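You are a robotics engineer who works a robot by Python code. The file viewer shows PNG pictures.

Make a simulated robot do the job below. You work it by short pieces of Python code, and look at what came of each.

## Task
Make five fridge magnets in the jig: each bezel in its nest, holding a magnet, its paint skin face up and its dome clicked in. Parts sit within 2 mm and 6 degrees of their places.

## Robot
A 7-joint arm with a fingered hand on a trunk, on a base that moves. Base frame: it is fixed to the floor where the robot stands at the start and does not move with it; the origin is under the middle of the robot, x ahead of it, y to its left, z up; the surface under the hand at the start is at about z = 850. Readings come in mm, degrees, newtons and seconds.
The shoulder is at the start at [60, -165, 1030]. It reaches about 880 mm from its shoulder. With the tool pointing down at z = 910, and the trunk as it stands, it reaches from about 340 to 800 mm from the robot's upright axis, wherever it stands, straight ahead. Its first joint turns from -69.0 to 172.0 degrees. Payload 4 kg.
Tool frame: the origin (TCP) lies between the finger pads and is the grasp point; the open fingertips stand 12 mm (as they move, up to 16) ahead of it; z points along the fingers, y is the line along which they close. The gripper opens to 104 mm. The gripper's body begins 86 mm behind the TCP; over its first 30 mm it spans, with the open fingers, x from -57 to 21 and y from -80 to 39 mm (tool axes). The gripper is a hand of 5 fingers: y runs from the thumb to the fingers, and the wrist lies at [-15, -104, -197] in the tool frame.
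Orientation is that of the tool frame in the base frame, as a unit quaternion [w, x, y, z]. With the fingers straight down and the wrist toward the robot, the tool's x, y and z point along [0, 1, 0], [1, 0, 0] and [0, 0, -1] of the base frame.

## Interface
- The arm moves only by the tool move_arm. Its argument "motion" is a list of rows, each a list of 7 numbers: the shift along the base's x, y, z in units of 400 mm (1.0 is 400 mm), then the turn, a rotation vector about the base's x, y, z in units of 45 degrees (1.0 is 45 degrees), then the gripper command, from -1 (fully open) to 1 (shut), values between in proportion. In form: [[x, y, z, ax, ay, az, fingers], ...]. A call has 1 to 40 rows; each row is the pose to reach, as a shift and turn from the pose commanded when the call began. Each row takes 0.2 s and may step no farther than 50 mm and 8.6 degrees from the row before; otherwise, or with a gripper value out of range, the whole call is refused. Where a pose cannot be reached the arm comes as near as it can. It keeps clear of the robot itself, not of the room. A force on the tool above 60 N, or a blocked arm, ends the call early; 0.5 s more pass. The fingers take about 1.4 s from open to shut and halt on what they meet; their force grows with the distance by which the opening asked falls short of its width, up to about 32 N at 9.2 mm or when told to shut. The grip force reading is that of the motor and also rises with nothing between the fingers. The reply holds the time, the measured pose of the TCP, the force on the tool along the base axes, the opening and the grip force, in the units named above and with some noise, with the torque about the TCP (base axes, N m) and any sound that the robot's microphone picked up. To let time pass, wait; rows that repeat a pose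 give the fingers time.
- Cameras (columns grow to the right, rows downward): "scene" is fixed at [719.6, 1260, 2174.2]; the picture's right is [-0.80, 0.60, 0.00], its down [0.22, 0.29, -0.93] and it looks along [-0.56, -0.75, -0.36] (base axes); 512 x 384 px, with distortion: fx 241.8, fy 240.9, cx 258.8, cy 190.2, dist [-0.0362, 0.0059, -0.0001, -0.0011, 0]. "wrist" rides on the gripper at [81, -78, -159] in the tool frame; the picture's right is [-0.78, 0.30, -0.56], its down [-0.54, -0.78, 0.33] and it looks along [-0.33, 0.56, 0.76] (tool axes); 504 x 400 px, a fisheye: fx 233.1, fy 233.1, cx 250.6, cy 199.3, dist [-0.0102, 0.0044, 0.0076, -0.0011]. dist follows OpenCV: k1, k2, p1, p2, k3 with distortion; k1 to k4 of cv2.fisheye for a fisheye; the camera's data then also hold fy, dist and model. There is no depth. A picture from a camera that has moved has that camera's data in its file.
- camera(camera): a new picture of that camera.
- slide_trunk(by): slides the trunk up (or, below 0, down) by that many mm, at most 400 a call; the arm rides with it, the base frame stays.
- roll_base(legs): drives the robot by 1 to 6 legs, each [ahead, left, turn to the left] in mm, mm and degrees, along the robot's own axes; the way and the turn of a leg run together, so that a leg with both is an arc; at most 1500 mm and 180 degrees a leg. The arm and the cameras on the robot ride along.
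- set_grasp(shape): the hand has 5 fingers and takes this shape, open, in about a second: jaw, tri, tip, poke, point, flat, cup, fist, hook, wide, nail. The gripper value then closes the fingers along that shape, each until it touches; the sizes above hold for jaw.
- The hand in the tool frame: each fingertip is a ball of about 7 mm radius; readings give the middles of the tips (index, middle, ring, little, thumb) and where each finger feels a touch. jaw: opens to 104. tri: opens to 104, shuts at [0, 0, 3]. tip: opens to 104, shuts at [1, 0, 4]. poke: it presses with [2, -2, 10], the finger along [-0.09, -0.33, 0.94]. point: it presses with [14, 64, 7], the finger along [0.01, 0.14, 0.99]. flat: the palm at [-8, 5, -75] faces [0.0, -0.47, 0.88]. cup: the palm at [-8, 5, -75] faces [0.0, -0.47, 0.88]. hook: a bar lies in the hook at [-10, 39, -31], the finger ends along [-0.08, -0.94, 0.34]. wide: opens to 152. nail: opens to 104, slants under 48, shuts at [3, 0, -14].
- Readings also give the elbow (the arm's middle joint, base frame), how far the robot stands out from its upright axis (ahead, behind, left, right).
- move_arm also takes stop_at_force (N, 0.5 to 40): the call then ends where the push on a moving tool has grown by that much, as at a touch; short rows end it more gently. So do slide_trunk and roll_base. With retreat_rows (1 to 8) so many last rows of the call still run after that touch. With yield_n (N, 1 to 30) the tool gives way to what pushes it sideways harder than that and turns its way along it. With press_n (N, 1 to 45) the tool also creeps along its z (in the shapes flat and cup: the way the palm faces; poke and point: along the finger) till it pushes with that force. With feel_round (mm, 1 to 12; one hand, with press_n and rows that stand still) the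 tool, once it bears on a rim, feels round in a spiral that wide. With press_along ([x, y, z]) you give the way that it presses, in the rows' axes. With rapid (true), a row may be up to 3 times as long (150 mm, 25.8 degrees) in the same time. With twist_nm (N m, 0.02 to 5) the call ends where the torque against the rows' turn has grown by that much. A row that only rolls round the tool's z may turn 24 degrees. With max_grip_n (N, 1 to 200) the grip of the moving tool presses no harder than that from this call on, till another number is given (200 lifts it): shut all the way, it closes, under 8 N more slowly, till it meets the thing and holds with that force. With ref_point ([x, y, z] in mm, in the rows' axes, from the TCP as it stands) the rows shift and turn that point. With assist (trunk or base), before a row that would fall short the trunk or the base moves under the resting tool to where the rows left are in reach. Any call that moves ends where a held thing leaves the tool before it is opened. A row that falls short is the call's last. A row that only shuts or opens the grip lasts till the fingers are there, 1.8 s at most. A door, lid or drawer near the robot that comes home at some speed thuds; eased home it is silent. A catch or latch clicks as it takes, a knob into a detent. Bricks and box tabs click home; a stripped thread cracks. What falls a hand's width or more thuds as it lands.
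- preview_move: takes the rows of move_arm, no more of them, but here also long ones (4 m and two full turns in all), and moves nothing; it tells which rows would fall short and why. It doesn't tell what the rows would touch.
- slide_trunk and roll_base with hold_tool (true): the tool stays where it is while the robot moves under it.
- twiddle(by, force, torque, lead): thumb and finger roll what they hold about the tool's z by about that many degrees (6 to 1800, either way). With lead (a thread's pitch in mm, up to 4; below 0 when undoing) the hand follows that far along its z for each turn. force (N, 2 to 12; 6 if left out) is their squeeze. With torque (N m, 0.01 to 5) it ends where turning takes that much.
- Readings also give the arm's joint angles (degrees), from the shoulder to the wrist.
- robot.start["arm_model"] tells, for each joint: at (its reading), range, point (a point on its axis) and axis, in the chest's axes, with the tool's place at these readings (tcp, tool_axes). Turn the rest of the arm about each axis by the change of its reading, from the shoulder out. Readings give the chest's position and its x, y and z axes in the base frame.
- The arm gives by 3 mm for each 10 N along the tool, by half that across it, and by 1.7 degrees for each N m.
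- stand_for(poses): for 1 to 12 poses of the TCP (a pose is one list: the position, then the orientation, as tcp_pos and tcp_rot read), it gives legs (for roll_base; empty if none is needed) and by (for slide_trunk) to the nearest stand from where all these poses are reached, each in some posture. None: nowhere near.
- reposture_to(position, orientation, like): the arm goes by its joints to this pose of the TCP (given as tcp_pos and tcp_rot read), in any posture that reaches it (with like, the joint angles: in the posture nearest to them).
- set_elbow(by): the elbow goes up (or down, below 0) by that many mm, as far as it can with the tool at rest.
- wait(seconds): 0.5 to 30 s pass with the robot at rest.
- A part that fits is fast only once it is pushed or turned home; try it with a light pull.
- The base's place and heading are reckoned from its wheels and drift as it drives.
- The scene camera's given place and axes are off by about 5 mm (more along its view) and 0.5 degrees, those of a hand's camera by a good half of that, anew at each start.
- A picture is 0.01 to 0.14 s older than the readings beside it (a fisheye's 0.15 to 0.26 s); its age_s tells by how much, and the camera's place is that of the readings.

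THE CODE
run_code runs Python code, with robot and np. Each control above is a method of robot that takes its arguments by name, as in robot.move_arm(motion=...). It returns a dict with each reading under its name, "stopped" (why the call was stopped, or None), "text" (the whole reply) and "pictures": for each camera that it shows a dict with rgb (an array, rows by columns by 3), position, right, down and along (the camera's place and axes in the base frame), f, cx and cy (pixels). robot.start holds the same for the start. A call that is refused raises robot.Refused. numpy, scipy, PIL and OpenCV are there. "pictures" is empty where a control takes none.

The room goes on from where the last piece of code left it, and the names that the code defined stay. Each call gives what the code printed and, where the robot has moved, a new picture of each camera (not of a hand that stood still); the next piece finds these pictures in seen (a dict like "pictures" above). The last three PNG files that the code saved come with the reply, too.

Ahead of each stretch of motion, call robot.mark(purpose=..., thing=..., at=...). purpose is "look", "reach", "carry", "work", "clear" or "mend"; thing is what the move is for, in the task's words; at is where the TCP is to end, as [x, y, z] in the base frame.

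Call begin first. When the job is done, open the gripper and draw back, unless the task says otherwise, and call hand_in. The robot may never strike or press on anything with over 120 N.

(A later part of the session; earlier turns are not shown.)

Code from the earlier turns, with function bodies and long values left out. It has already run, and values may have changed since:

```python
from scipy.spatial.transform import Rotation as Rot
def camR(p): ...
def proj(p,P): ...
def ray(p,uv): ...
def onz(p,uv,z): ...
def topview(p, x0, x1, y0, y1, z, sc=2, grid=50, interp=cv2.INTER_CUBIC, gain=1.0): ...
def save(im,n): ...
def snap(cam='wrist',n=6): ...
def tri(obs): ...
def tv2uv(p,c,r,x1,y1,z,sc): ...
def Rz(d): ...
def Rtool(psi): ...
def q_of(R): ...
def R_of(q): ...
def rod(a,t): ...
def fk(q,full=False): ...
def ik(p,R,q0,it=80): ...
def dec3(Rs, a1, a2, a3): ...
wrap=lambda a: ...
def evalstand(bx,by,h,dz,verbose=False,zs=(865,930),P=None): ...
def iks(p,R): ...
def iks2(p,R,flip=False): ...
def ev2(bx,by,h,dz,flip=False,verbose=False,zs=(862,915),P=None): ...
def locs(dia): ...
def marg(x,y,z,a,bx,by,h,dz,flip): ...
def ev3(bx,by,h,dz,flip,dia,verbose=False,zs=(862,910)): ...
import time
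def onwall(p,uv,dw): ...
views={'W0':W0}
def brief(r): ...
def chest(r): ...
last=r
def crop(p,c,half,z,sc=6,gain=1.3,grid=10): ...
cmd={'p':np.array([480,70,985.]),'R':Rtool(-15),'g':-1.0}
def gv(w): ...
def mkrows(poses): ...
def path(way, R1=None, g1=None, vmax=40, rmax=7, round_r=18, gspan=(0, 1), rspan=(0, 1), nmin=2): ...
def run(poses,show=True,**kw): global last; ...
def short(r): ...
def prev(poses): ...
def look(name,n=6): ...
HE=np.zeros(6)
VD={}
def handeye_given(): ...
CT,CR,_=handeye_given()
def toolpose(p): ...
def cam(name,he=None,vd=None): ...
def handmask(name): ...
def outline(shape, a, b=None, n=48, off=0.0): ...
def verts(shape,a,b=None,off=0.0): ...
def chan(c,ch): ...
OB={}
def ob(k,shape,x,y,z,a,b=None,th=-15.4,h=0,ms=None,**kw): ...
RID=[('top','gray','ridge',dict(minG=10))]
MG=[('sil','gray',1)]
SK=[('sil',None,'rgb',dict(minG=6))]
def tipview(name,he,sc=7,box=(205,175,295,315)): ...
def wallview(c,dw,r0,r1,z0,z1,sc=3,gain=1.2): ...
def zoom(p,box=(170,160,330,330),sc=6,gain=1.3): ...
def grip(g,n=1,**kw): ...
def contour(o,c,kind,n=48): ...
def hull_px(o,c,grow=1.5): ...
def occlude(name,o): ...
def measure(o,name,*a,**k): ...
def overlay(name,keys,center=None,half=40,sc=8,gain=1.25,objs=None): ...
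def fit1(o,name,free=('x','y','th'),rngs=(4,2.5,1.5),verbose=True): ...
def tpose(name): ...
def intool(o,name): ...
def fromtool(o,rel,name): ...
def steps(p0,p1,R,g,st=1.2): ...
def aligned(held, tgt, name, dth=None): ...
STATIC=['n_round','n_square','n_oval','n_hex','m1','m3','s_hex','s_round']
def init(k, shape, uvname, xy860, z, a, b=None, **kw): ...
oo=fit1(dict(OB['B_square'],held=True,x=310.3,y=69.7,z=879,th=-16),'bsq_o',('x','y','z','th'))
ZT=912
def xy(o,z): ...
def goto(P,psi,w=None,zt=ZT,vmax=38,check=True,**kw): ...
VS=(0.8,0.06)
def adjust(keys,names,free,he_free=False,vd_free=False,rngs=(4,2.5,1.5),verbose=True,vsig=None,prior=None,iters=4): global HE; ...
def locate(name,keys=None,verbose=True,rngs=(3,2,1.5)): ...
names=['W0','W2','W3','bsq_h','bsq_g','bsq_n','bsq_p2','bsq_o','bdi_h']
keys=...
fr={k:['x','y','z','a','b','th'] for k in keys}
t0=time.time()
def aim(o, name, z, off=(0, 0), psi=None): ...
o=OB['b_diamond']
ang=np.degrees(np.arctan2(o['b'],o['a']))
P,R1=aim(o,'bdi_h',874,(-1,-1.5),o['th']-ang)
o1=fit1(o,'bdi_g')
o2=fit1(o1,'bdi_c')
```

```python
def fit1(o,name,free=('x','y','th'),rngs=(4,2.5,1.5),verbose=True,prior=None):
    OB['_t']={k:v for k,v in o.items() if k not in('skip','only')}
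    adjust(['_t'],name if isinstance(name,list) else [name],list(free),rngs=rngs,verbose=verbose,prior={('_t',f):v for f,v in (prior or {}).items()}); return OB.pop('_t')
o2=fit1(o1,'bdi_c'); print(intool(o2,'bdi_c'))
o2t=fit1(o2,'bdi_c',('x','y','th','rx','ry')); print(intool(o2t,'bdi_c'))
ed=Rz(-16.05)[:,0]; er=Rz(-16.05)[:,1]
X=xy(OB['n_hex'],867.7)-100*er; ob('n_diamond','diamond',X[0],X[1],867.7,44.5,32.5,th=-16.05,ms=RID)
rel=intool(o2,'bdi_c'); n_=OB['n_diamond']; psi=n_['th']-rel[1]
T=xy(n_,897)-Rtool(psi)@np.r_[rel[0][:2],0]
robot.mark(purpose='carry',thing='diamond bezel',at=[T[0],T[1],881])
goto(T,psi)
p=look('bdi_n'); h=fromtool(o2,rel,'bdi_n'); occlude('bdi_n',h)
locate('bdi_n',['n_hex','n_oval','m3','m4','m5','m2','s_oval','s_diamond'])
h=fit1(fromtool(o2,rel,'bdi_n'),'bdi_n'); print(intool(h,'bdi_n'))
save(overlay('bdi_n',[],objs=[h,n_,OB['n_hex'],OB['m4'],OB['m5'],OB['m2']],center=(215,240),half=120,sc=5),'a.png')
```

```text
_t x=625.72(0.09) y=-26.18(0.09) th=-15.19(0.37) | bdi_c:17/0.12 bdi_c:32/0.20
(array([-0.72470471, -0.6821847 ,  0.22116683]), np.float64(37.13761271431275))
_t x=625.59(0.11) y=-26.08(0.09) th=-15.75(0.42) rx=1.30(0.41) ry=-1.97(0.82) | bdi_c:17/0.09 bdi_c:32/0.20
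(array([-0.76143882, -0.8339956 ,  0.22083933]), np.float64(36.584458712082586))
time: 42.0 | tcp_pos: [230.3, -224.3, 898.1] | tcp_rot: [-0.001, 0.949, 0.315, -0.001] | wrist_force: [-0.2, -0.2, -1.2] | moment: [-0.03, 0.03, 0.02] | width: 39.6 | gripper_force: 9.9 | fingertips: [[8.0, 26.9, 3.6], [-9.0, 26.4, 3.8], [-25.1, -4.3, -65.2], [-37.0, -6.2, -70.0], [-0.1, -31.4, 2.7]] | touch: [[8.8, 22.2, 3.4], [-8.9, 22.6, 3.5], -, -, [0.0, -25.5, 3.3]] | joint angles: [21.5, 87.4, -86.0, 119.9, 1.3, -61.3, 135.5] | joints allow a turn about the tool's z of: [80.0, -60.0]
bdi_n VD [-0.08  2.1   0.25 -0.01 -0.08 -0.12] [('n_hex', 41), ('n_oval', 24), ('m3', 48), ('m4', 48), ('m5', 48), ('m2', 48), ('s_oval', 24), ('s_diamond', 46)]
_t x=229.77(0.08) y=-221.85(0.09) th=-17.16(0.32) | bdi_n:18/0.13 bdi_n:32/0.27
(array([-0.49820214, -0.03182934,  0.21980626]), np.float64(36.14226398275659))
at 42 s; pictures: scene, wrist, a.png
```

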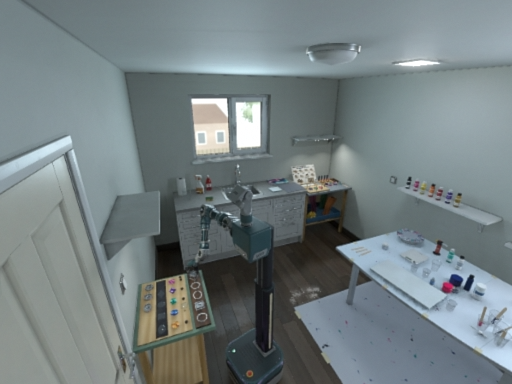

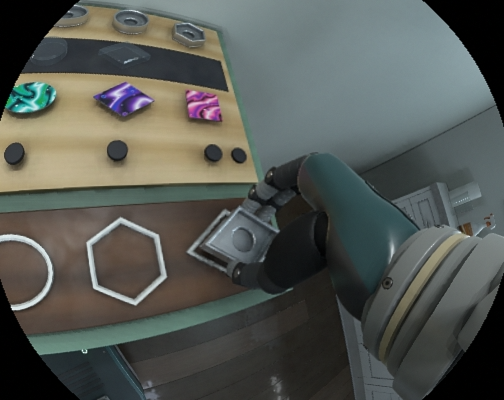

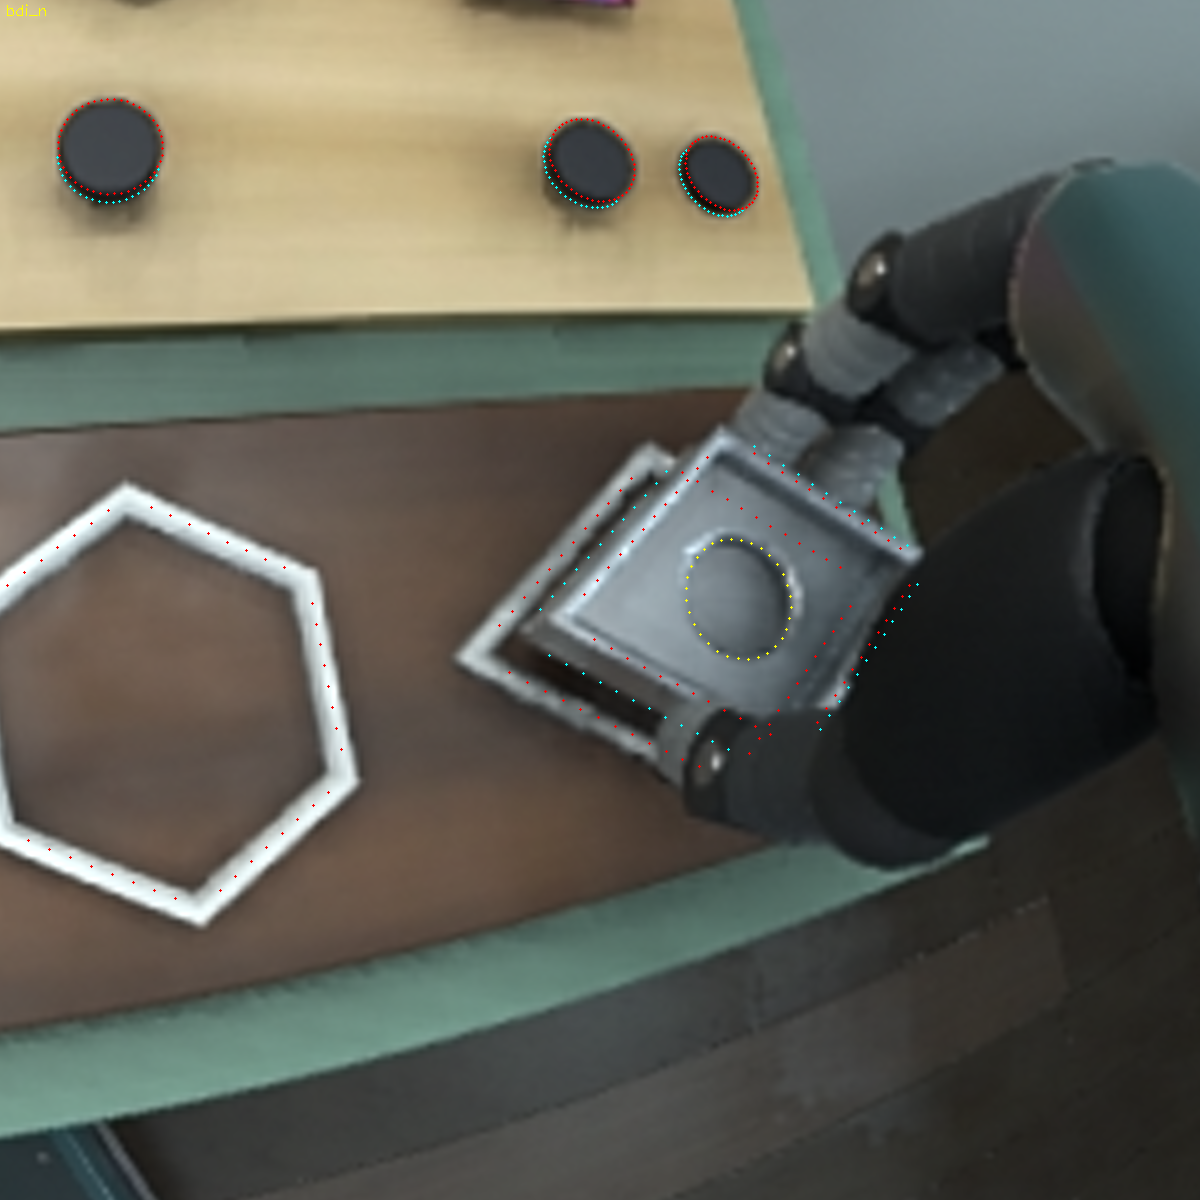

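```python
import inspect
def camtool(he,Xc): return CT+CR.T@(he[:3]+Rot.from_rotvec(he[3:],degrees=True).as_matrix().T@Xc)
def toolcam(he,P): return Rot.from_rotvec(he[3:],degrees=True).as_matrix()@(CR@(P-CT)-he[:3])
HEP=[(toolcam(HE,np.array([-0.6,0.,0.])),1,-1.8,0.5)]   # camera point, tool axis, value, sigma
def adjust(keys,names,free,he_free=False,vd_free=False,rngs=(4,2.5,1.5),verbose=True,vsig=None,prior=None,iters=4):
    global HE
    vsig=vsig or VS
    fk_={k:[f for f in (free[k] if isinstance(free,dict) else free) if not(f=='th' and OB[k]['shape']=='round') and not(f=='b' and OB[k]['b'] is None)] for k in keys}
    slots=[(k,f) for k in keys for f in fk_[k]]; si={s_:i for i,s_ in enumerate(slots)}; ns=len(slots)
    ih=ns; iv=ns+6*he_free; N=iv+6*len(names)*vd_free; x_init={s_:OB[s_[0]].get(s_[1],0.0) for s_ in slots}
    for n in names: VD.setdefault(n,np.zeros(6))
    for rng in rngs:
        M=[(k,measure(OB[k],n,*m[:3],rng=rng,**(m[3] if len(m)>3 else {}))) for k in keys for n in names if n not in OB[k].get('skip',()) and ('only' not in OB[k] or n in OB[k]['only']) and OB[k].get('t0',-1)<=views[n]['r']['time']<OB[k].get('t1',1e9) for m in OB[k]['ms']]
        M=[(k,m) for k,m in M if len(m['idx'])>=5]
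        for it in range(iters):
            H=np.zeros((N,N)); b=np.zeros(N); E=[]; Cs={}
            for n in names:
                cs=[cam(n)]
                if he_free: cs+=[cam(n,HE+np.eye(6)[i]*1e-2) for i in range(6)]
                if vd_free: cs+=[cam(n,None,VD[n]+np.eye(6)[i]*1e-2) for i in range(6)]
                Cs[n]=cs
            for k,m in M:
                cs=Cs[m['name']]; o=OB[k]
                ev=lambda c,P3:((proj(c,P3)-m['tg'])*m['nv']).sum(1)
                P3=contour(o,cs[0],m['kind'])[0][m['idx']]; e=ev(cs[0],P3); E.append(e); J=[];I=[]
                for f in fk_[k]:
                    J.append((ev(cs[0],contour(dict(o,**{f:o.get(f,0.0)+1e-3}),cs[0],m['kind'])[0][m['idx']])-e)/1e-3); I.append(si[(k,f)])
                for c in cs[1:]: J.append((ev(c,P3)-e)/1e-2)
                if he_free: I+=list(range(ih,ih+6))
                if vd_free: j=iv+6*names.index(m['name']); I+=list(range(j,j+6))
                if not I: continue
                J=np.clip(np.array(J).T,-30,30); sg=o.get('sig',0.35); w=1/(sg**2+e**2)
                H[np.ix_(I,I)]+=J.T@(J*w[:,None]); b[I]-=J.T@(w*e)
            def pri(i,v,sg): H[i,i]+=1/sg**2; b[i]-=v/sg**2
            for s_,i in si.items():
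                if prior and s_ in prior: pri(i,OB[s_[0]].get(s_[1],0.0)-prior[s_][0],prior[s_][1])
                else: pri(i,OB[s_[0]].get(s_[1],0.0)-x_init[s_],20)
            if he_free:
                for i in range(6): pri(ih+i,HE[i],3 if i<3 else .3)
                for Xc,ax,val,sg in HEP:
                    v=camtool(HE,Xc)[ax]; g=np.array([(camtool(HE+np.eye(6)[i]*1e-3,Xc)[ax]-v)/1e-3 for i in range(6)])
                    H[ih:ih+6,ih:ih+6]+=np.outer(g,g)/sg**2; b[ih:ih+6]-=g*(v-val)/sg**2
            if vd_free:
                for j,n in enumerate(names):
                    sg=np.array([8,8,1,.1,.1,.5]) if n=='W0' else np.repeat(vsig,3)
                    for i in range(6): pri(iv+6*j+i,VD[n][i],sg[i])
            d=np.linalg.solve(H,b)
            for (k,f),i in si.items(): OB[k][f]=OB[k].get(f,0.0)+d[i]
            if he_free: HE=HE+d[ih:ih+6]
            if vd_free:
                for j,n in enumerate(names): VD[n]=VD[n]+d[iv+6*j:iv+6*j+6]
    sd=np.sqrt(np.diag(np.linalg.inv(H)))
    if verbose:
        for k in keys:
            ee=[(m['name'],e) for (kk,m),e in zip(M,E) if kk==k]
            tail=' '.join('%s:%d/%.2f'%(n,len(e),np.median(np.abs(e))) for n,e in ee) if len(ee)<5 else '%d fits, worst %s'%(len(ee),sorted([(round(float(np.median(np.abs(e))),2),n) for n,e in ee])[-2:])
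            print(k,' '.join('%s=%.2f(%.2f)'%(f,OB[k][f],sd[si[(k,f)]]) for f in fk_[k]),'|',tail)
        if he_free: print('HE',HE.round(2),sd[ih:ih+6].round(2))
        if vd_free and verbose>1:
            for n in names: print(n,VD[n].round(2))
    return M
for k in('s_hex','s_round','s_oval','s_diamond','s_square'): OB[k]['sig']=0.7
for k in('b_square','b_sq0','b_diamond'): OB[k]['sig']=0.5
OB['mat']['skip']=('bsq_n','bsq_p2','bsq_o','bdi_n'); OB['n_diamond']['only']=('W3','bdi_n'); OB['s_oval'].update(a=30.5)
names=['W0','W2','W3','bsq_h','bsq_g','bsq_n','bsq_p2','bsq_o','bdi_h','bdi_c','bdi_n']
keys=['mat','n_round','n_square','n_oval','n_hex','m1','m3','m4','m5','m2','s_hex','s_round','s_diamond','s_square','b_square','b_sq0','b_diamond']
for k in('m1','m3','m4','m5','m2'): fr[k]=['x','y','z','a','h']
M=adjust(keys,names,fr,True,True,rngs=(3,2,1.5),verbose=2)
def dr(o): return np.round([xy(o,0)@ed,xy(o,0)@er],2)
for k in keys: print(k,dr(OB[k]),end='; ')
save(overlay('bdi_n',['n_hex','m4','m5','m2','n_oval'],center=(150,240),half=120,sc=5),'a.png')
```

```text
mat x=515.61(0.68) y=-98.84(0.85) z=858.85(2.57) a=249.52(0.40) b=34.92(0.07) th=-15.95(0.09) | 7 fits, worst [(0.1, 'W3'), (0.1, 'bsq_h')]
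n_round x=337.87(0.58) y=159.26(0.82) z=867.98(2.57) a=30.46(0.06) | 6 fits, worst [(0.1, 'bsq_p2'), (0.11, 'W2')]
n_square x=310.55(0.57) y=63.35(0.78) z=867.99(2.58) a=27.77(0.07) th=-15.80(0.24) | W0:43/0.01 W2:48/0.09 W3:33/0.09
n_oval x=283.07(0.57) y=-32.67(0.77) z=867.71(2.57) a=36.35(0.11) b=26.42(0.08) th=-16.15(0.40) | 7 fits, worst [(0.1, 'bsq_o'), (0.19, 'bdi_n')]
n_hex x=255.56(0.63) y=-128.26(0.78) z=868.54(2.58) a=29.14(0.07) th=-15.79(0.29) | W0:23/0.10 W2:22/0.10 W3:19/0.10 bdi_n:48/0.09
m1 x=431.24(0.60) y=132.83(0.83) z=870.14(2.57) a=9.82(0.05) h=3.37(0.18) | 6 fits, worst [(0.1, 'bsq_n'), (0.1, 'bsq_o')]
m3 x=376.35(0.59) y=-58.90(0.77) z=870.36(2.57) a=9.85(0.06) h=3.67(0.23) | 5 fits, worst [(0.1, 'W2'), (0.1, 'bdi_n')]
m4 x=348.93(0.65) y=-155.00(0.79) z=870.46(2.58) a=9.79(0.08) h=3.87(0.36) | W0:48/0.10 W2:45/0.10 W3:44/0.10 bdi_n:48/0.10
m5 x=321.60(0.72) y=-250.79(0.87) z=870.48(2.60) a=9.96(0.10) h=3.17(0.34) | W0:48/0.11 W2:43/0.10 W3:42/0.15 bdi_n:48/0.12
m2 x=314.22(0.76) y=-288.68(0.93) z=862.75(2.61) a=9.83(0.11) h=3.06(0.35) | W0:48/0.09 W2:48/0.10 W3:21/0.10 bdi_n:48/0.09
s_hex x=493.83(0.63) y=115.15(0.86) z=868.74(2.57) a=21.97(0.08) th=-16.14(0.63) | 7 fits, worst [(0.23, 'W0'), (0.24, 'W3')]
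s_round x=466.49(0.62) y=19.73(0.81) z=868.55(2.57) a=23.22(0.09) | 8 fits, worst [(0.46, 'W0'), (0.67, 'bdi_h')]
s_diamond x=410.14(0.70) y=-177.99(0.84) z=868.07(2.59) a=31.72(0.45) b=25.23(0.34) th=-16.76(0.66) | W0:32/0.29 W2:38/0.14 W3:42/0.23 bdi_n:47/0.21
s_square x=385.64(0.79) y=-269.12(0.97) z=869.54(2.63) a=20.65(0.14) th=-16.39(0.79) | W0:40/0.22 W2:43/0.24 bdi_n:47/0.18
b_square x=671.20(0.82) y=93.38(1.03) z=873.66(2.68) th=-16.42(0.36) rw=1.43(0.12) pr=10.66(0.09) pd=6.86(0.25) | bsq_h:48/0.09 bsq_h:32/0.19 bsq_g:20/0.10 bsq_g:31/0.28
b_sq0 x=650.66(0.82) y=70.29(0.95) z=873.94(2.62) th=-15.00(0.59) rw=1.27(0.12) pr=10.66(0.12) pd=7.53(0.29) | 6 fits, worst [(0.19, 'W2'), (0.2, 'W2')]
b_diamond x=624.02(0.73) y=-25.63(0.91) z=873.09(2.59) a=39.84(0.32) b=29.10(0.24) th=-15.93(0.33) | W0:48/0.24 W0:32/0.15 bdi_h:45/0.10 bdi_h:31/0.20
HE [-1.35  4.39 -2.71  0.25  0.01 -0.2 ] [1.58 1.05 1.99 0.07 0.06 0.08]
W0 [-0.49  0.92  0.17  0.01  0.06 -0.13]
W2 [-1.22 -0.61 -0.45  0.04  0.05  0.1 ]
W3 [ 1.61  0.34 -0.53  0.05  0.02  0.02]
bsq_h [ 0.36  0.85 -0.54  0.02 -0.01  0.01]
bsq_g [ 0.44  0.12  0.32  0.   -0.01  0.02]
bsq_n [ 1.   -0.37 -0.32 -0.02 -0.02  0.  ]
bsq_p2 [-0.05  0.24 -0.7  -0.01 -0.01 -0.  ]
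bsq_o [-1.48 -0.62 -0.11 -0.04  0.02 -0.05]
bdi_h [-1.18 -0.26  2.53 -0.04  0.02 -0.03]
bdi_c [ 0.52 -0.27 -0.6  -0.02 -0.01 -0.03]
bdi_n [ 0.05  0.55  0.28 -0.02 -0.01 -0.04]
mat [522.84  47.56]; n_round [280.66 246.47]; n_square [280.93 146.75]; n_oval [281.07  46.87]; n_hex [281.06 -52.61]; m1 [377.71 246.88]; m3 [377.96  47.45]; m4 [378.19 -52.49]; m5 [ 378.4 -152.1]; m2 [ 381.79 -190.55]; s_hex [442.75 247.19]; s_round [442.85 147.94]; s_diamond [443.36 -57.66]; s_square [ 445.02 -152.01]; b_square [619.22 275.31]; b_sq0 [605.86 247.44]; b_diamond [606.78 147.9 ];
at 42 s; pictures: a.png
```

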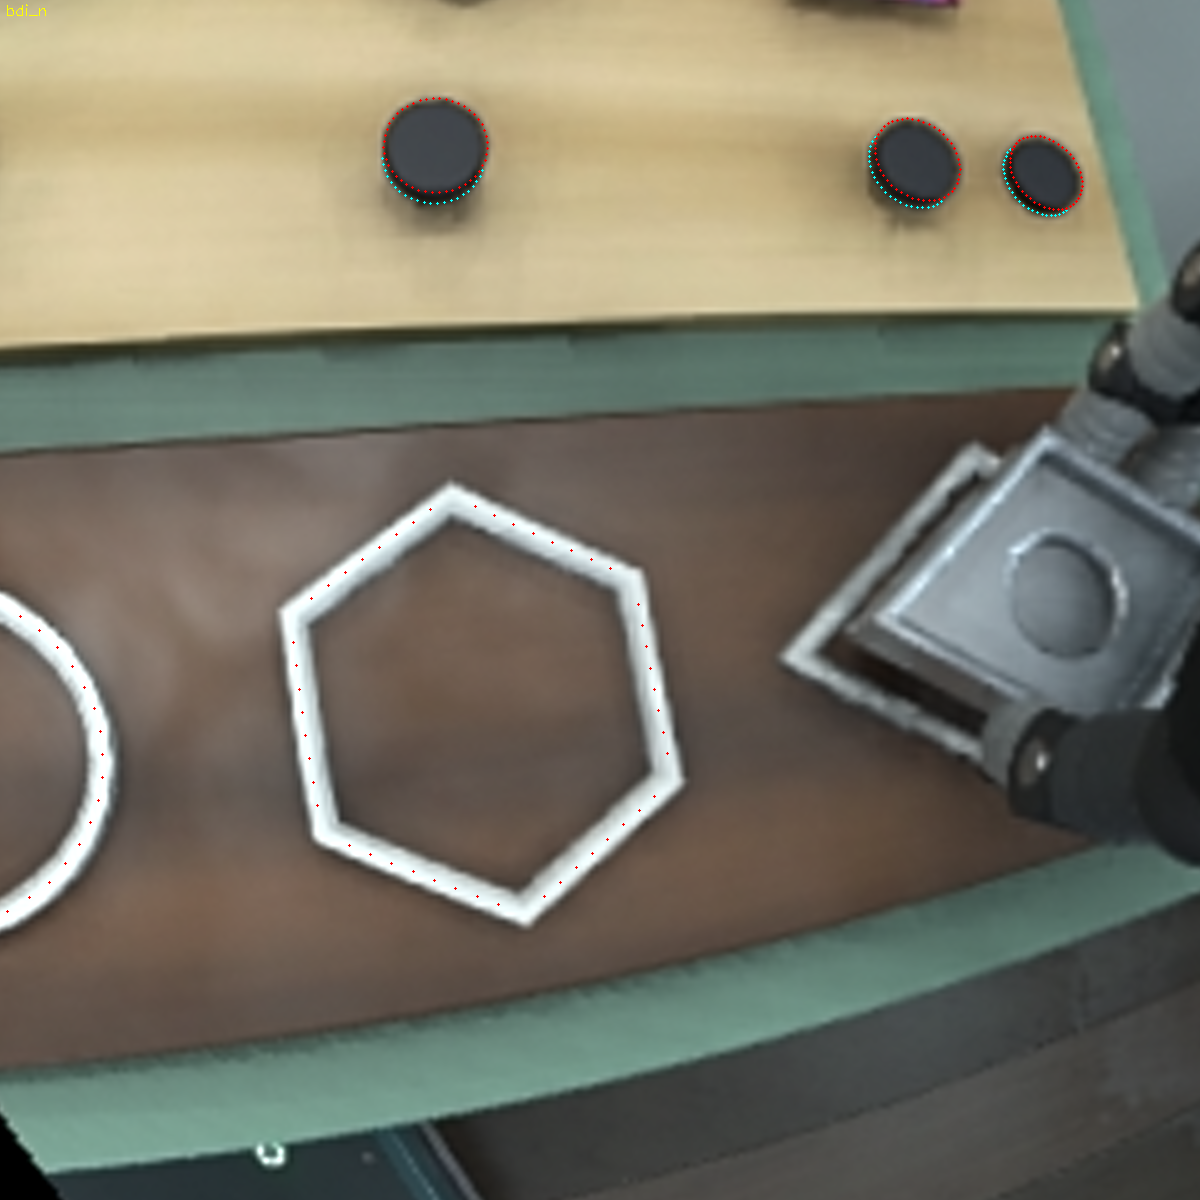

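```python
TH=-15.97; ed=Rz(TH)[:,0]; er=Rz(TH)[:,1]
NK=['round','square','oval','hex','diamond']
def nests():
    A=np.array([[OB['n_'+k]['x'],OB['n_'+k]['y']] for k in NK[:4]]); i=np.arange(4); cx_=np.polyfit(i,A[:,0],1); cy_=np.polyfit(i,A[:,1],1)
    return {k:dict(x=np.polyval(cx_,j),y=np.polyval(cy_,j),th=TH) for j,k in enumerate(NK)}
NE=nests(); print(NE)
OB['n_diamond'].update(NE['diamond'],z=868)
o2=fit1(dict(OB['b_diamond']),'bdi_c'); rel=intool(o2,'bdi_c'); print(rel)
h=fit1(fromtool(o2,rel,'bdi_n'),'bdi_n'); print(intool(h,'bdi_n'),tpose('bdi_n')[0])
print(fit1(OB['n_diamond'],'bdi_n',('a','b'))['a'])
P,R1=aligned(h,NE['diamond'],'bdi_n'); print(P-cmd['p'])
zc=cmd['p'][2]-(last['tcp_pos'][2]+tpose('bdi_n')[0][2])/2+880
ps=path([P-[0,0,6],[P[0],P[1],zc+4]],R1,vmax=6,rspan=(0,.6),round_r=3)
ps+=steps(ps[-1][0],np.array([P[0],P[1],zc]),R1,cmd['g'],1.4)
r=run(ps,stop_at_force=2); cmd['p'][:2]=P[:2]
p=look('bdi_p'); relh=intool(h,'bdi_n'); occlude('bdi_p',fromtool(h,relh,'bdi_p'))
locate('bdi_p',['n_hex','n_oval','m3','m4','m5','m2','s_diamond']); h2=fit1(fromtool(h,relh,'bdi_p'),'bdi_p'); print(h2['z'],tpose('bdi_p')[0],'err',h2['x']-NE['diamond']['x'],h2['y']-NE['diamond']['y'])
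save(overlay('bdi_p',[],objs=[h2,OB['n_diamond']],half=55,sc=8),'a.png')
```

```text
{'round': {'x': np.float64(337.9227813080966), 'y': np.float64(159.21105649865473), 'th': -15.97}, 'square': {'x': np.float64(310.48374541333754), 'y': np.float64(63.35127245754555), 'th': -15.97}, 'oval': {'x': np.float64(283.04470951857843), 'y': np.float64(-32.50851158356363), 'th': -15.97}, 'hex': {'x': np.float64(255.60567362381937), 'y': np.float64(-128.36829562467284), 'th': -15.97}, 'diamond': {'x': np.float64(228.1666377290603), 'y': np.float64(-224.228079665782), 'th': -15.97}}
_t x=624.29(0.12) y=-25.16(0.12) th=-15.05(0.51) | bdi_c:17/0.13 bdi_c:32/0.21
(array([-0.46380839, -2.40812144, -0.18589871]), np.float64(37.28712734576558))
_t x=228.96(0.10) y=-221.83(0.11) th=-17.08(0.43) | bdi_n:19/0.16 bdi_n:32/0.26
(array([-0.23648064, -1.84573405, -0.18760477]), np.float64(36.14250016851321)) [ 230.2528744  -223.16918576  897.6106936 ]
_t a=44.96(0.29) b=33.51(0.28) | bdi_n:19/0.10
44.96313705753483
[-0.76620748 -2.36944215  0.        ]
time: 44.0 | tcp_pos: [227.8, -226.7, 881.5] | tcp_rot: [-0.003, 0.945, 0.326, -0.001] | wrist_force: [-0.4, -0.4, -1.3] | moment: [-0.01, -0.03, 0.01] | width: 40.1 | gripper_force: 9.9 | fingertips: [[7.8, 26.5, 4.6], [-8.9, 26.0, 4.4], [-25.1, -4.3, -65.2], [-37.0, -6.2, -70.0], [-0.1, -31.4, 2.7]] | touch: [[8.0, 22.8, 3.3], [-9.7, 21.5, 3.3], -, -, [0.9, -25.7, 2.8]] | joint angles: [20.5, 85.7, -86.5, 117.0, -0.8, -59.6, 136.2] | joints allow a turn about the tool's z of: [80.0, -60.0] | stopped in row 7: the force on the tool changed by as much as was asked; the commanded pose now lies on the row's line, as far along as the tool got
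bdi_p VD [ 0.63  0.64  0.89 -0.03 -0.05 -0.08] [('n_hex', 48), ('n_oval', 20), ('m3', 29), ('m4', 48), ('m5', 48), ('m2', 48), ('s_diamond', 47)]
_t x=227.75(0.10) y=-224.13(0.11) th=-15.66(0.44) | bdi_p:18/0.07 bdi_p:32/0.21
881.6275033796069 [ 229.29481303 -225.81360994  881.42999878] err -0.419417062972002 0.09706744254876298
at 44 s; pictures: scene, wrist, a.png
```

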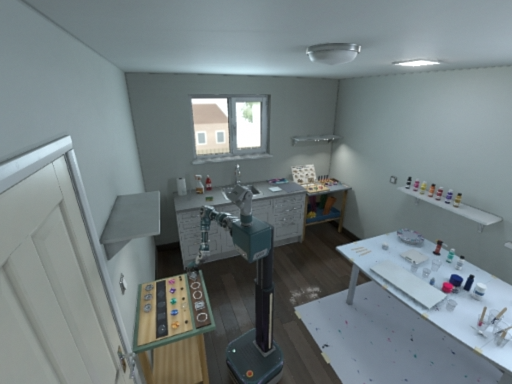

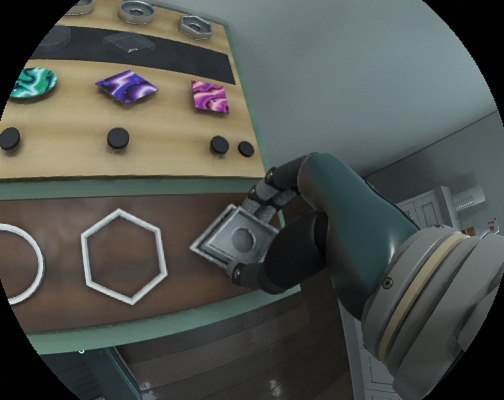

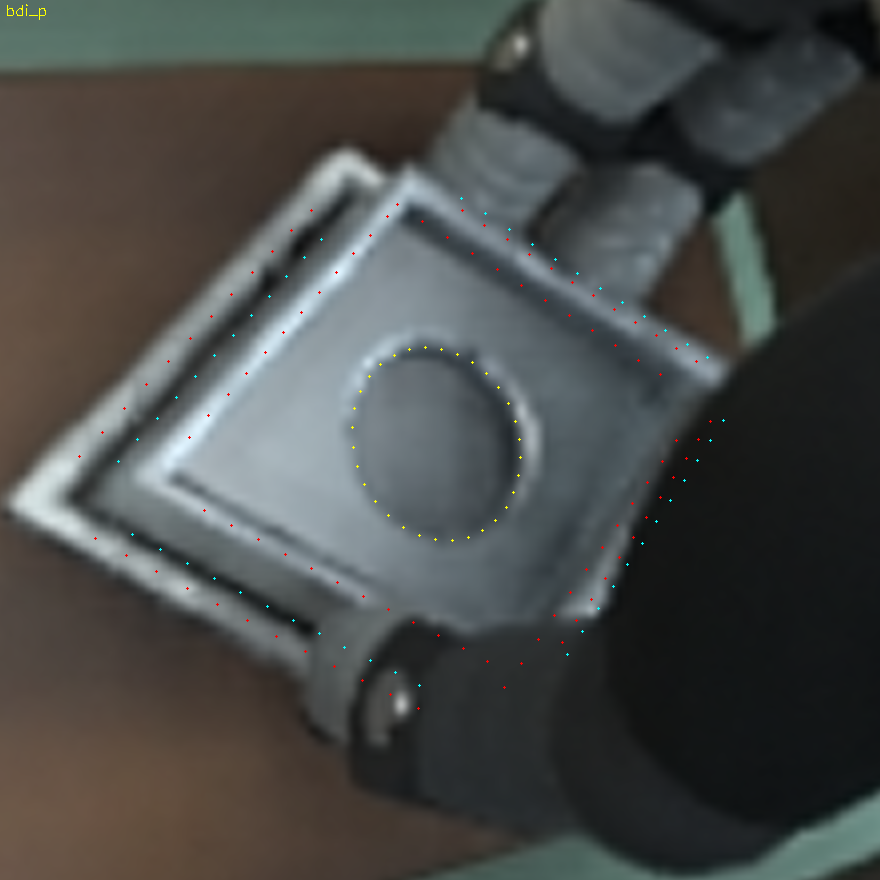

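```python
robot.mark(purpose='clear',thing='diamond bezel',at=cmd['p'].tolist())
grip(gv(60))
p=look('bdi_o'); occlude('bdi_o',h2); locate('bdi_o',['n_hex','n_oval','m3','m4','m5','m2','s_diamond'])
oo=fit1(dict(h2,z=877.5),'bdi_o',('x','y','z','th')); OB['B_diamond']=dict(oo,held=False,h=14.5,t0=last['time']); print(NE['diamond'])
save(overlay('bdi_o',[],objs=[oo,OB['n_diamond']],half=55,sc=8),'a.png')
def at(d,r,z): return d*ed+r*er+[0,0,z]
for k,r_ in(('b_oval',47.5),('b_round',-52.3),('b_hex',-152)):
    X=at(606.5,r_,873.2); OB[k].update(x=X[0],y=X[1],z=873.2,th=TH)
OB['b_hex']['a']=26
print([ (k,dr(fit1(OB[k],['bdi_n','bdi_o']))) for k in('b_oval','b_round','b_hex')])
assert oo['z']<879 and np.hypot(oo['x']-NE['diamond']['x'],oo['y']-NE['diamond']['y'])<2
o=OB['b_hex']; T=xy(o,902)-Rtool(TH-30)@[0,-1.8,0]
robot.mark(purpose='reach',thing='hexagonal bezel',at=[T[0],T[1],874])
goto(T,TH-30,67)
p=look('bhx_h'); locate('bhx_h',['mat','s_diamond','s_square'])
o=fit1(o,'bhx_h',('x','y','th','a')); print(intool(o,'bhx_h'))
save(overlay('bhx_h',[],objs=[o],half=55,sc=8),'b.png')
```

```text
time: 45.6 | tcp_pos: [229.4, -227.5, 881.4] | tcp_rot: [-0.003, 0.945, 0.326, -0.001] | wrist_force: [0.0, -0.4, 0.1] | mean force: [0.09, 0.15, -0.11] | moment: [-0.01, -0.03, 0.03] | width: 60.4 | gripper_force: 0.1 | fingertips: [[9.0, 37.2, 4.2], [-7.3, 37.0, 3.6], [-25.8, -7.0, -58.0], [-35.3, -8.2, -63.8], [-0.5, -39.8, 2.0]] | joint angles: [20.5, 85.6, -86.4, 116.9, -0.8, -59.6, 136.1] | joints allow a turn about the tool's z of: [80.0, -60.0]
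bdi_o VD [ 0.65  0.59  0.98 -0.03 -0.05 -0.1 ] [('n_hex', 48), ('n_oval', 20), ('m3', 29), ('m4', 48), ('m5', 48), ('m2', 48), ('s_diamond', 47)]
_t x=227.64(0.10) y=-225.25(0.50) z=877.08(0.83) th=-15.40(0.40) | bdi_o:25/0.09 bdi_o:32/0.25
{'x': np.float64(228.1666377290603), 'y': np.float64(-224.228079665782), 'th': -15.97}
_t x=588.31(1.94) y=-123.25(0.57) th=9.40(7.45) | bdi_n:8/0.14
_t x=567.39(0.16) y=-216.93(0.13) | bdi_n:41/0.42 bdi_n:32/0.21 bdi_o:30/0.69 bdi_o:32/0.30
_t x=536.85(0.14) y=-306.99(0.12) th=-14.93(0.97) | bdi_n:37/0.12 bdi_n:30/0.20 bdi_o:39/0.10 bdi_o:31/0.29
[('b_oval', array([599.52,  43.37])), ('b_round', array([605.18, -52.45])), ('b_hex', array([ 600.59, -147.43]))]
time: 49.6 | tcp_pos: [541.4, -313.4, 901.4] | tcp_rot: [-0.001, 0.928, 0.373, 0.002] | wrist_force: [0.0, 0.1, -0.2] | moment: [0.01, -0.02, -0.02] | width: 66.2 | gripper_force: 0.1 | fingertips: [[8.9, 40.0, 3.4], [-8.1, 39.9, 4.1], [-25.0, -6.7, -55.0], [-35.7, -8.7, -62.0], [-0.5, -40.2, 3.1]] | joint angles: [47.7, 56.9, -72.5, 60.4, 38.6, -44.0, 74.1] | joints allow a turn about the tool's z of: [60.0, -20.0]
bhx_h VD [ 0.6  -0.25 -0.79 -0.02 -0.01 -0.01] [('mat', 70), ('s_square', 22)]
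_t x=538.72(0.09) y=-307.67(0.07) th=-14.68(0.61) a=25.85(0.09) | bhx_h:29/0.08 bhx_h:32/0.13
(array([ 0.22577086, -6.5048387 , 27.0482004 ]), np.float64(31.55687677967589))
at 50 s; pictures: scene, wrist, a.png, b.png
```

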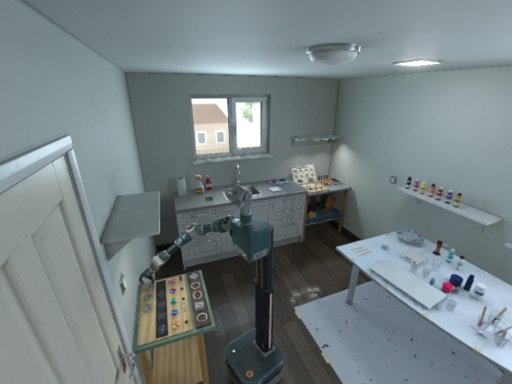

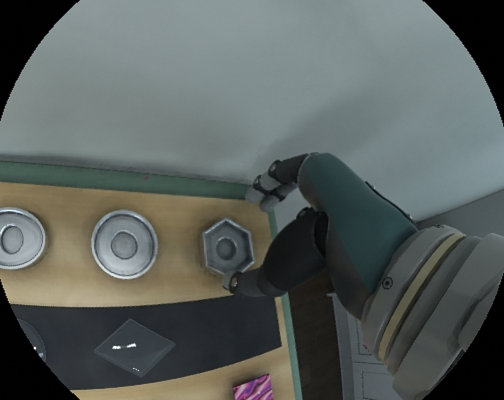

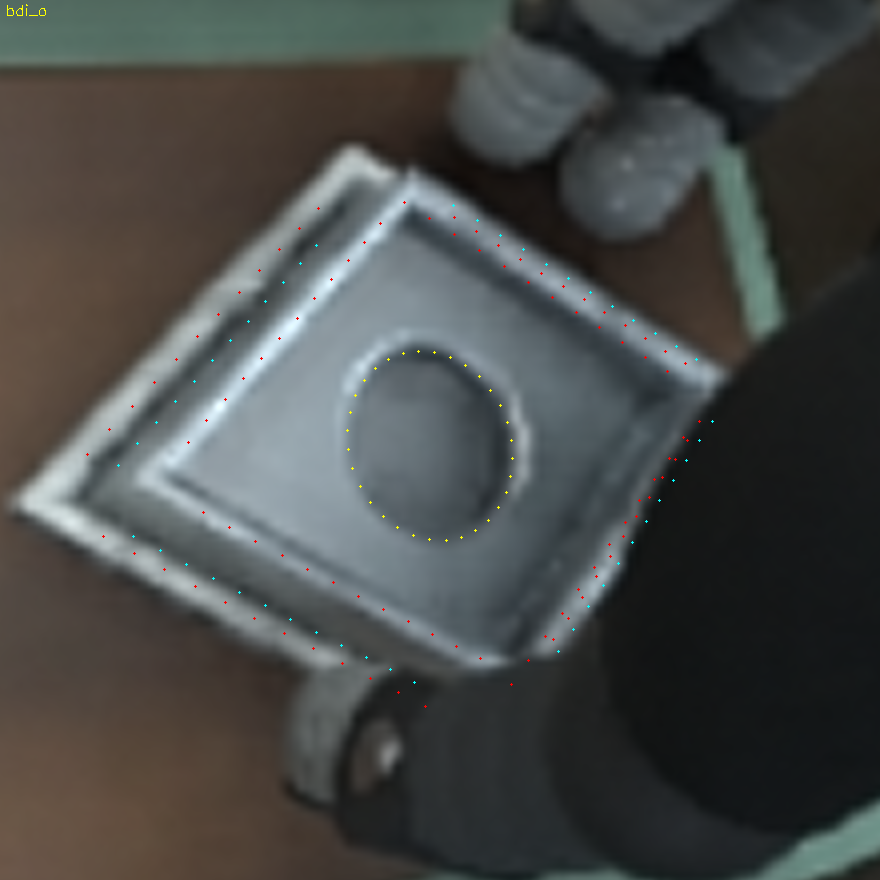

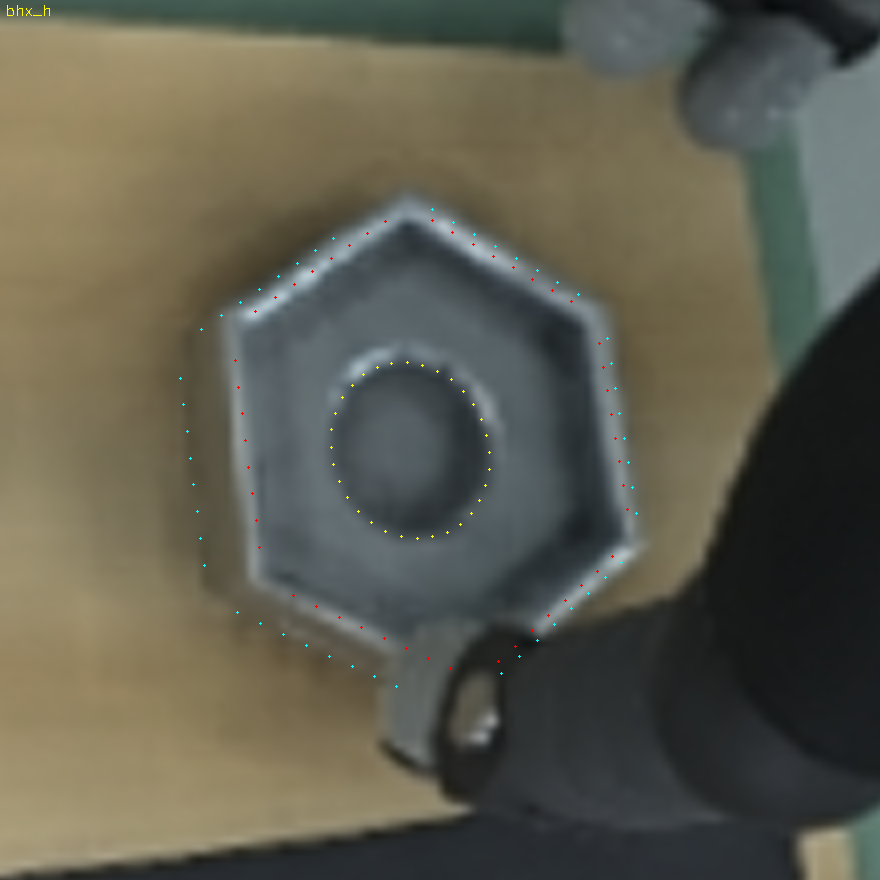

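```python
def zcmd(name,z):
    # commanded height that should give the true height z
    v=views[name]; est=(v['r']['tcp_pos'][2]+tpose(name)[0][2])/2
    return z+0.5*(v['cmd']['p'][2]-est)
def pick_bezel(o,tag,dpsi,marks):
    P,R1=aim(o,tag+'_h',zcmd(tag+'_h',874.3),(0,-1.8),(o['th'] if o['shape']!='round' else TH)+dpsi); print('corr',(P-cmd['p']).round(2))
    run(path([P+[0,0,14],P],R1,vmax=12,rspan=(0,.5),round_r=5),stop_at_force=3)
    look(tag+'_g',3); o1=fit1(o,tag+'_g'); rel=intool(o1,tag+'_g'); print(rel)
    assert np.hypot(rel[0][0],rel[0][1]+1.8)<4 and not last['stopped']
    grip(1.0,max_grip_n=10)
    look(tag+'_c'); locate(tag+'_c',marks); o2=fit1(o1,tag+'_c'); rel=intool(o2,tag+'_c'); print(rel)
    assert abs(last['width']-(2*min(o['a'],o['b'] or 99)-6))<9 and last['gripper_force']>7
    return o2,rel
def carry_bezel(o2,rel,k,tag,thing,marks,psi=None):
    psi=NE[k]['th']-rel[1] if psi is None else psi
    T=xy(NE[k],897)-Rtool(psi)@np.r_[rel[0][:2],0]
    robot.mark(purpose='carry',thing=thing,at=[T[0],T[1],881])
    goto(T,psi)
    n=tag+'_n'; look(n); occlude(n,fromtool(o2,rel,n)); locate(n,marks)
    h=fit1(fromtool(o2,rel,n),n); print(intool(h,n),'err',round(h['x']-NE[k]['x'],2),round(h['y']-NE[k]['y'],2),round(h['th']-TH,2))
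    return h
hexo=o; OB['b_hex'].update(o)
o2,rel=pick_bezel(o,'bhx',-30,['mat','s_square'])
h=carry_bezel(o2,rel,'hex','bhx','hexagonal bezel',['n_oval','m3','m4','m5','m2','s_diamond','s_oval'])
save(overlay('bhx_c',[],objs=[o2],half=50,sc=7),'a.png')
save(overlay('bhx_n',[],objs=[h,OB['n_hex'],OB['n_oval'],OB['m3'],OB['m4']],center=(200,240),half=120,sc=5),'b.png')
```

```text
corr [ -2.96   3.64 -27.11]
time: 51.2 | tcp_pos: [539.9, -310.2, 874.9] | tcp_rot: [-0.002, 0.922, 0.387, 0.001] | wrist_force: [0.0, 0.5, 0.8] | moment: [-0.03, -0.04, 0.01] | width: 66.2 | gripper_force: 0.0 | fingertips: [[8.9, 40.0, 3.4], [-8.1, 39.9, 4.1], [-25.0, -6.7, -55.0], [-35.7, -8.7, -62.0], [-0.5, -40.2, 3.1]] | joint angles: [45.8, 54.5, -72.6, 56.2, 38.2, -39.9, 72.9] | joints allow a turn about the tool's z of: [60.0, -20.0]
_t x=538.81(0.07) y=-309.51(0.08) th=-15.09(0.69) | bhx_g:26/0.21 bhx_g:32/0.20
(array([ 0.2739185 , -1.03383069,  2.17825177]), np.float64(29.284358590046793))
time: 53.0 | tcp_pos: [539.7, -310.0, 874.6] | tcp_rot: [-0.003, 0.922, 0.388, 0.001] | wrist_force: [-0.4, -0.6, -0.1] | mean force: [0.09, 0.17, 0.0] | moment: [-0.01, -0.01, -0.01] | width: 46.2 | gripper_force: 9.6 | fingertips: [[9.2, 30.1, 4.1], [-9.1, 30.5, 3.5], [-25.3, -6.9, -60.8], [-36.1, -8.1, -67.2], [0.7, -32.9, 3.7]] | touch: [[8.2, 24.6, 4.0], [-9.3, 25.7, 4.0], -, -, [-0.3, -27.5, 3.2]] | joint angles: [45.7, 54.5, -72.6, 56.3, 38.1, -39.8, 73.0] | joints allow a turn about the tool's z of: [60.0, -20.0]
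bhx_c VD [ 0.28  0.59 -1.03 -0.   -0.   -0.05] [('mat', 65), ('s_square', 17)]
_t x=539.49(0.09) y=-308.29(0.08) th=-13.29(0.87) | bhx_c:19/0.30 bhx_c:32/0.30
(array([ 1.11066677, -0.79398262,  0.84168863]), np.float64(31.10385712503599))
time: 57.1 | tcp_pos: [254.4, -129.6, 896.9] | tcp_rot: [0.0, 0.93, 0.368, 0.001] | wrist_force: [-0.9, 0.6, -0.7] | moment: [-0.01, 0.0, -0.01] | width: 46.4 | gripper_force: 10.3 | fingertips: [[9.2, 30.1, 4.1], [-9.1, 30.5, 3.5], [-25.4, -4.4, -65.5], [-36.7, -4.4, -71.1], [0.7, -32.9, 3.7]] | touch: [[8.7, 24.6, 4.1], [-8.8, 25.6, 4.4], -, -, [0.0, -26.7, 2.9]] | joint angles: [20.7, 76.1, -82.1, 125.3, -0.1, -75.3, 128.2] | joints allow a turn about the tool's z of: [80.0, -80.0]
bhx_n VD [ 0.4   0.57 -0.22 -0.01 -0.08 -0.04] [('n_oval', 48), ('m3', 48), ('m4', 47), ('m5', 17), ('s_diamond', 46), ('s_oval', 25)]
_t x=255.67(0.08) y=-125.78(0.08) th=-17.56(0.71) | bhx_n:18/0.17 bhx_n:32/0.20
(array([ 1.37317418, -1.05075548,  0.84171976]), np.float64(29.148483166437163)) err 0.06 2.58 -1.59
at 57 s; pictures: scene, wrist, a.png, b.png
```

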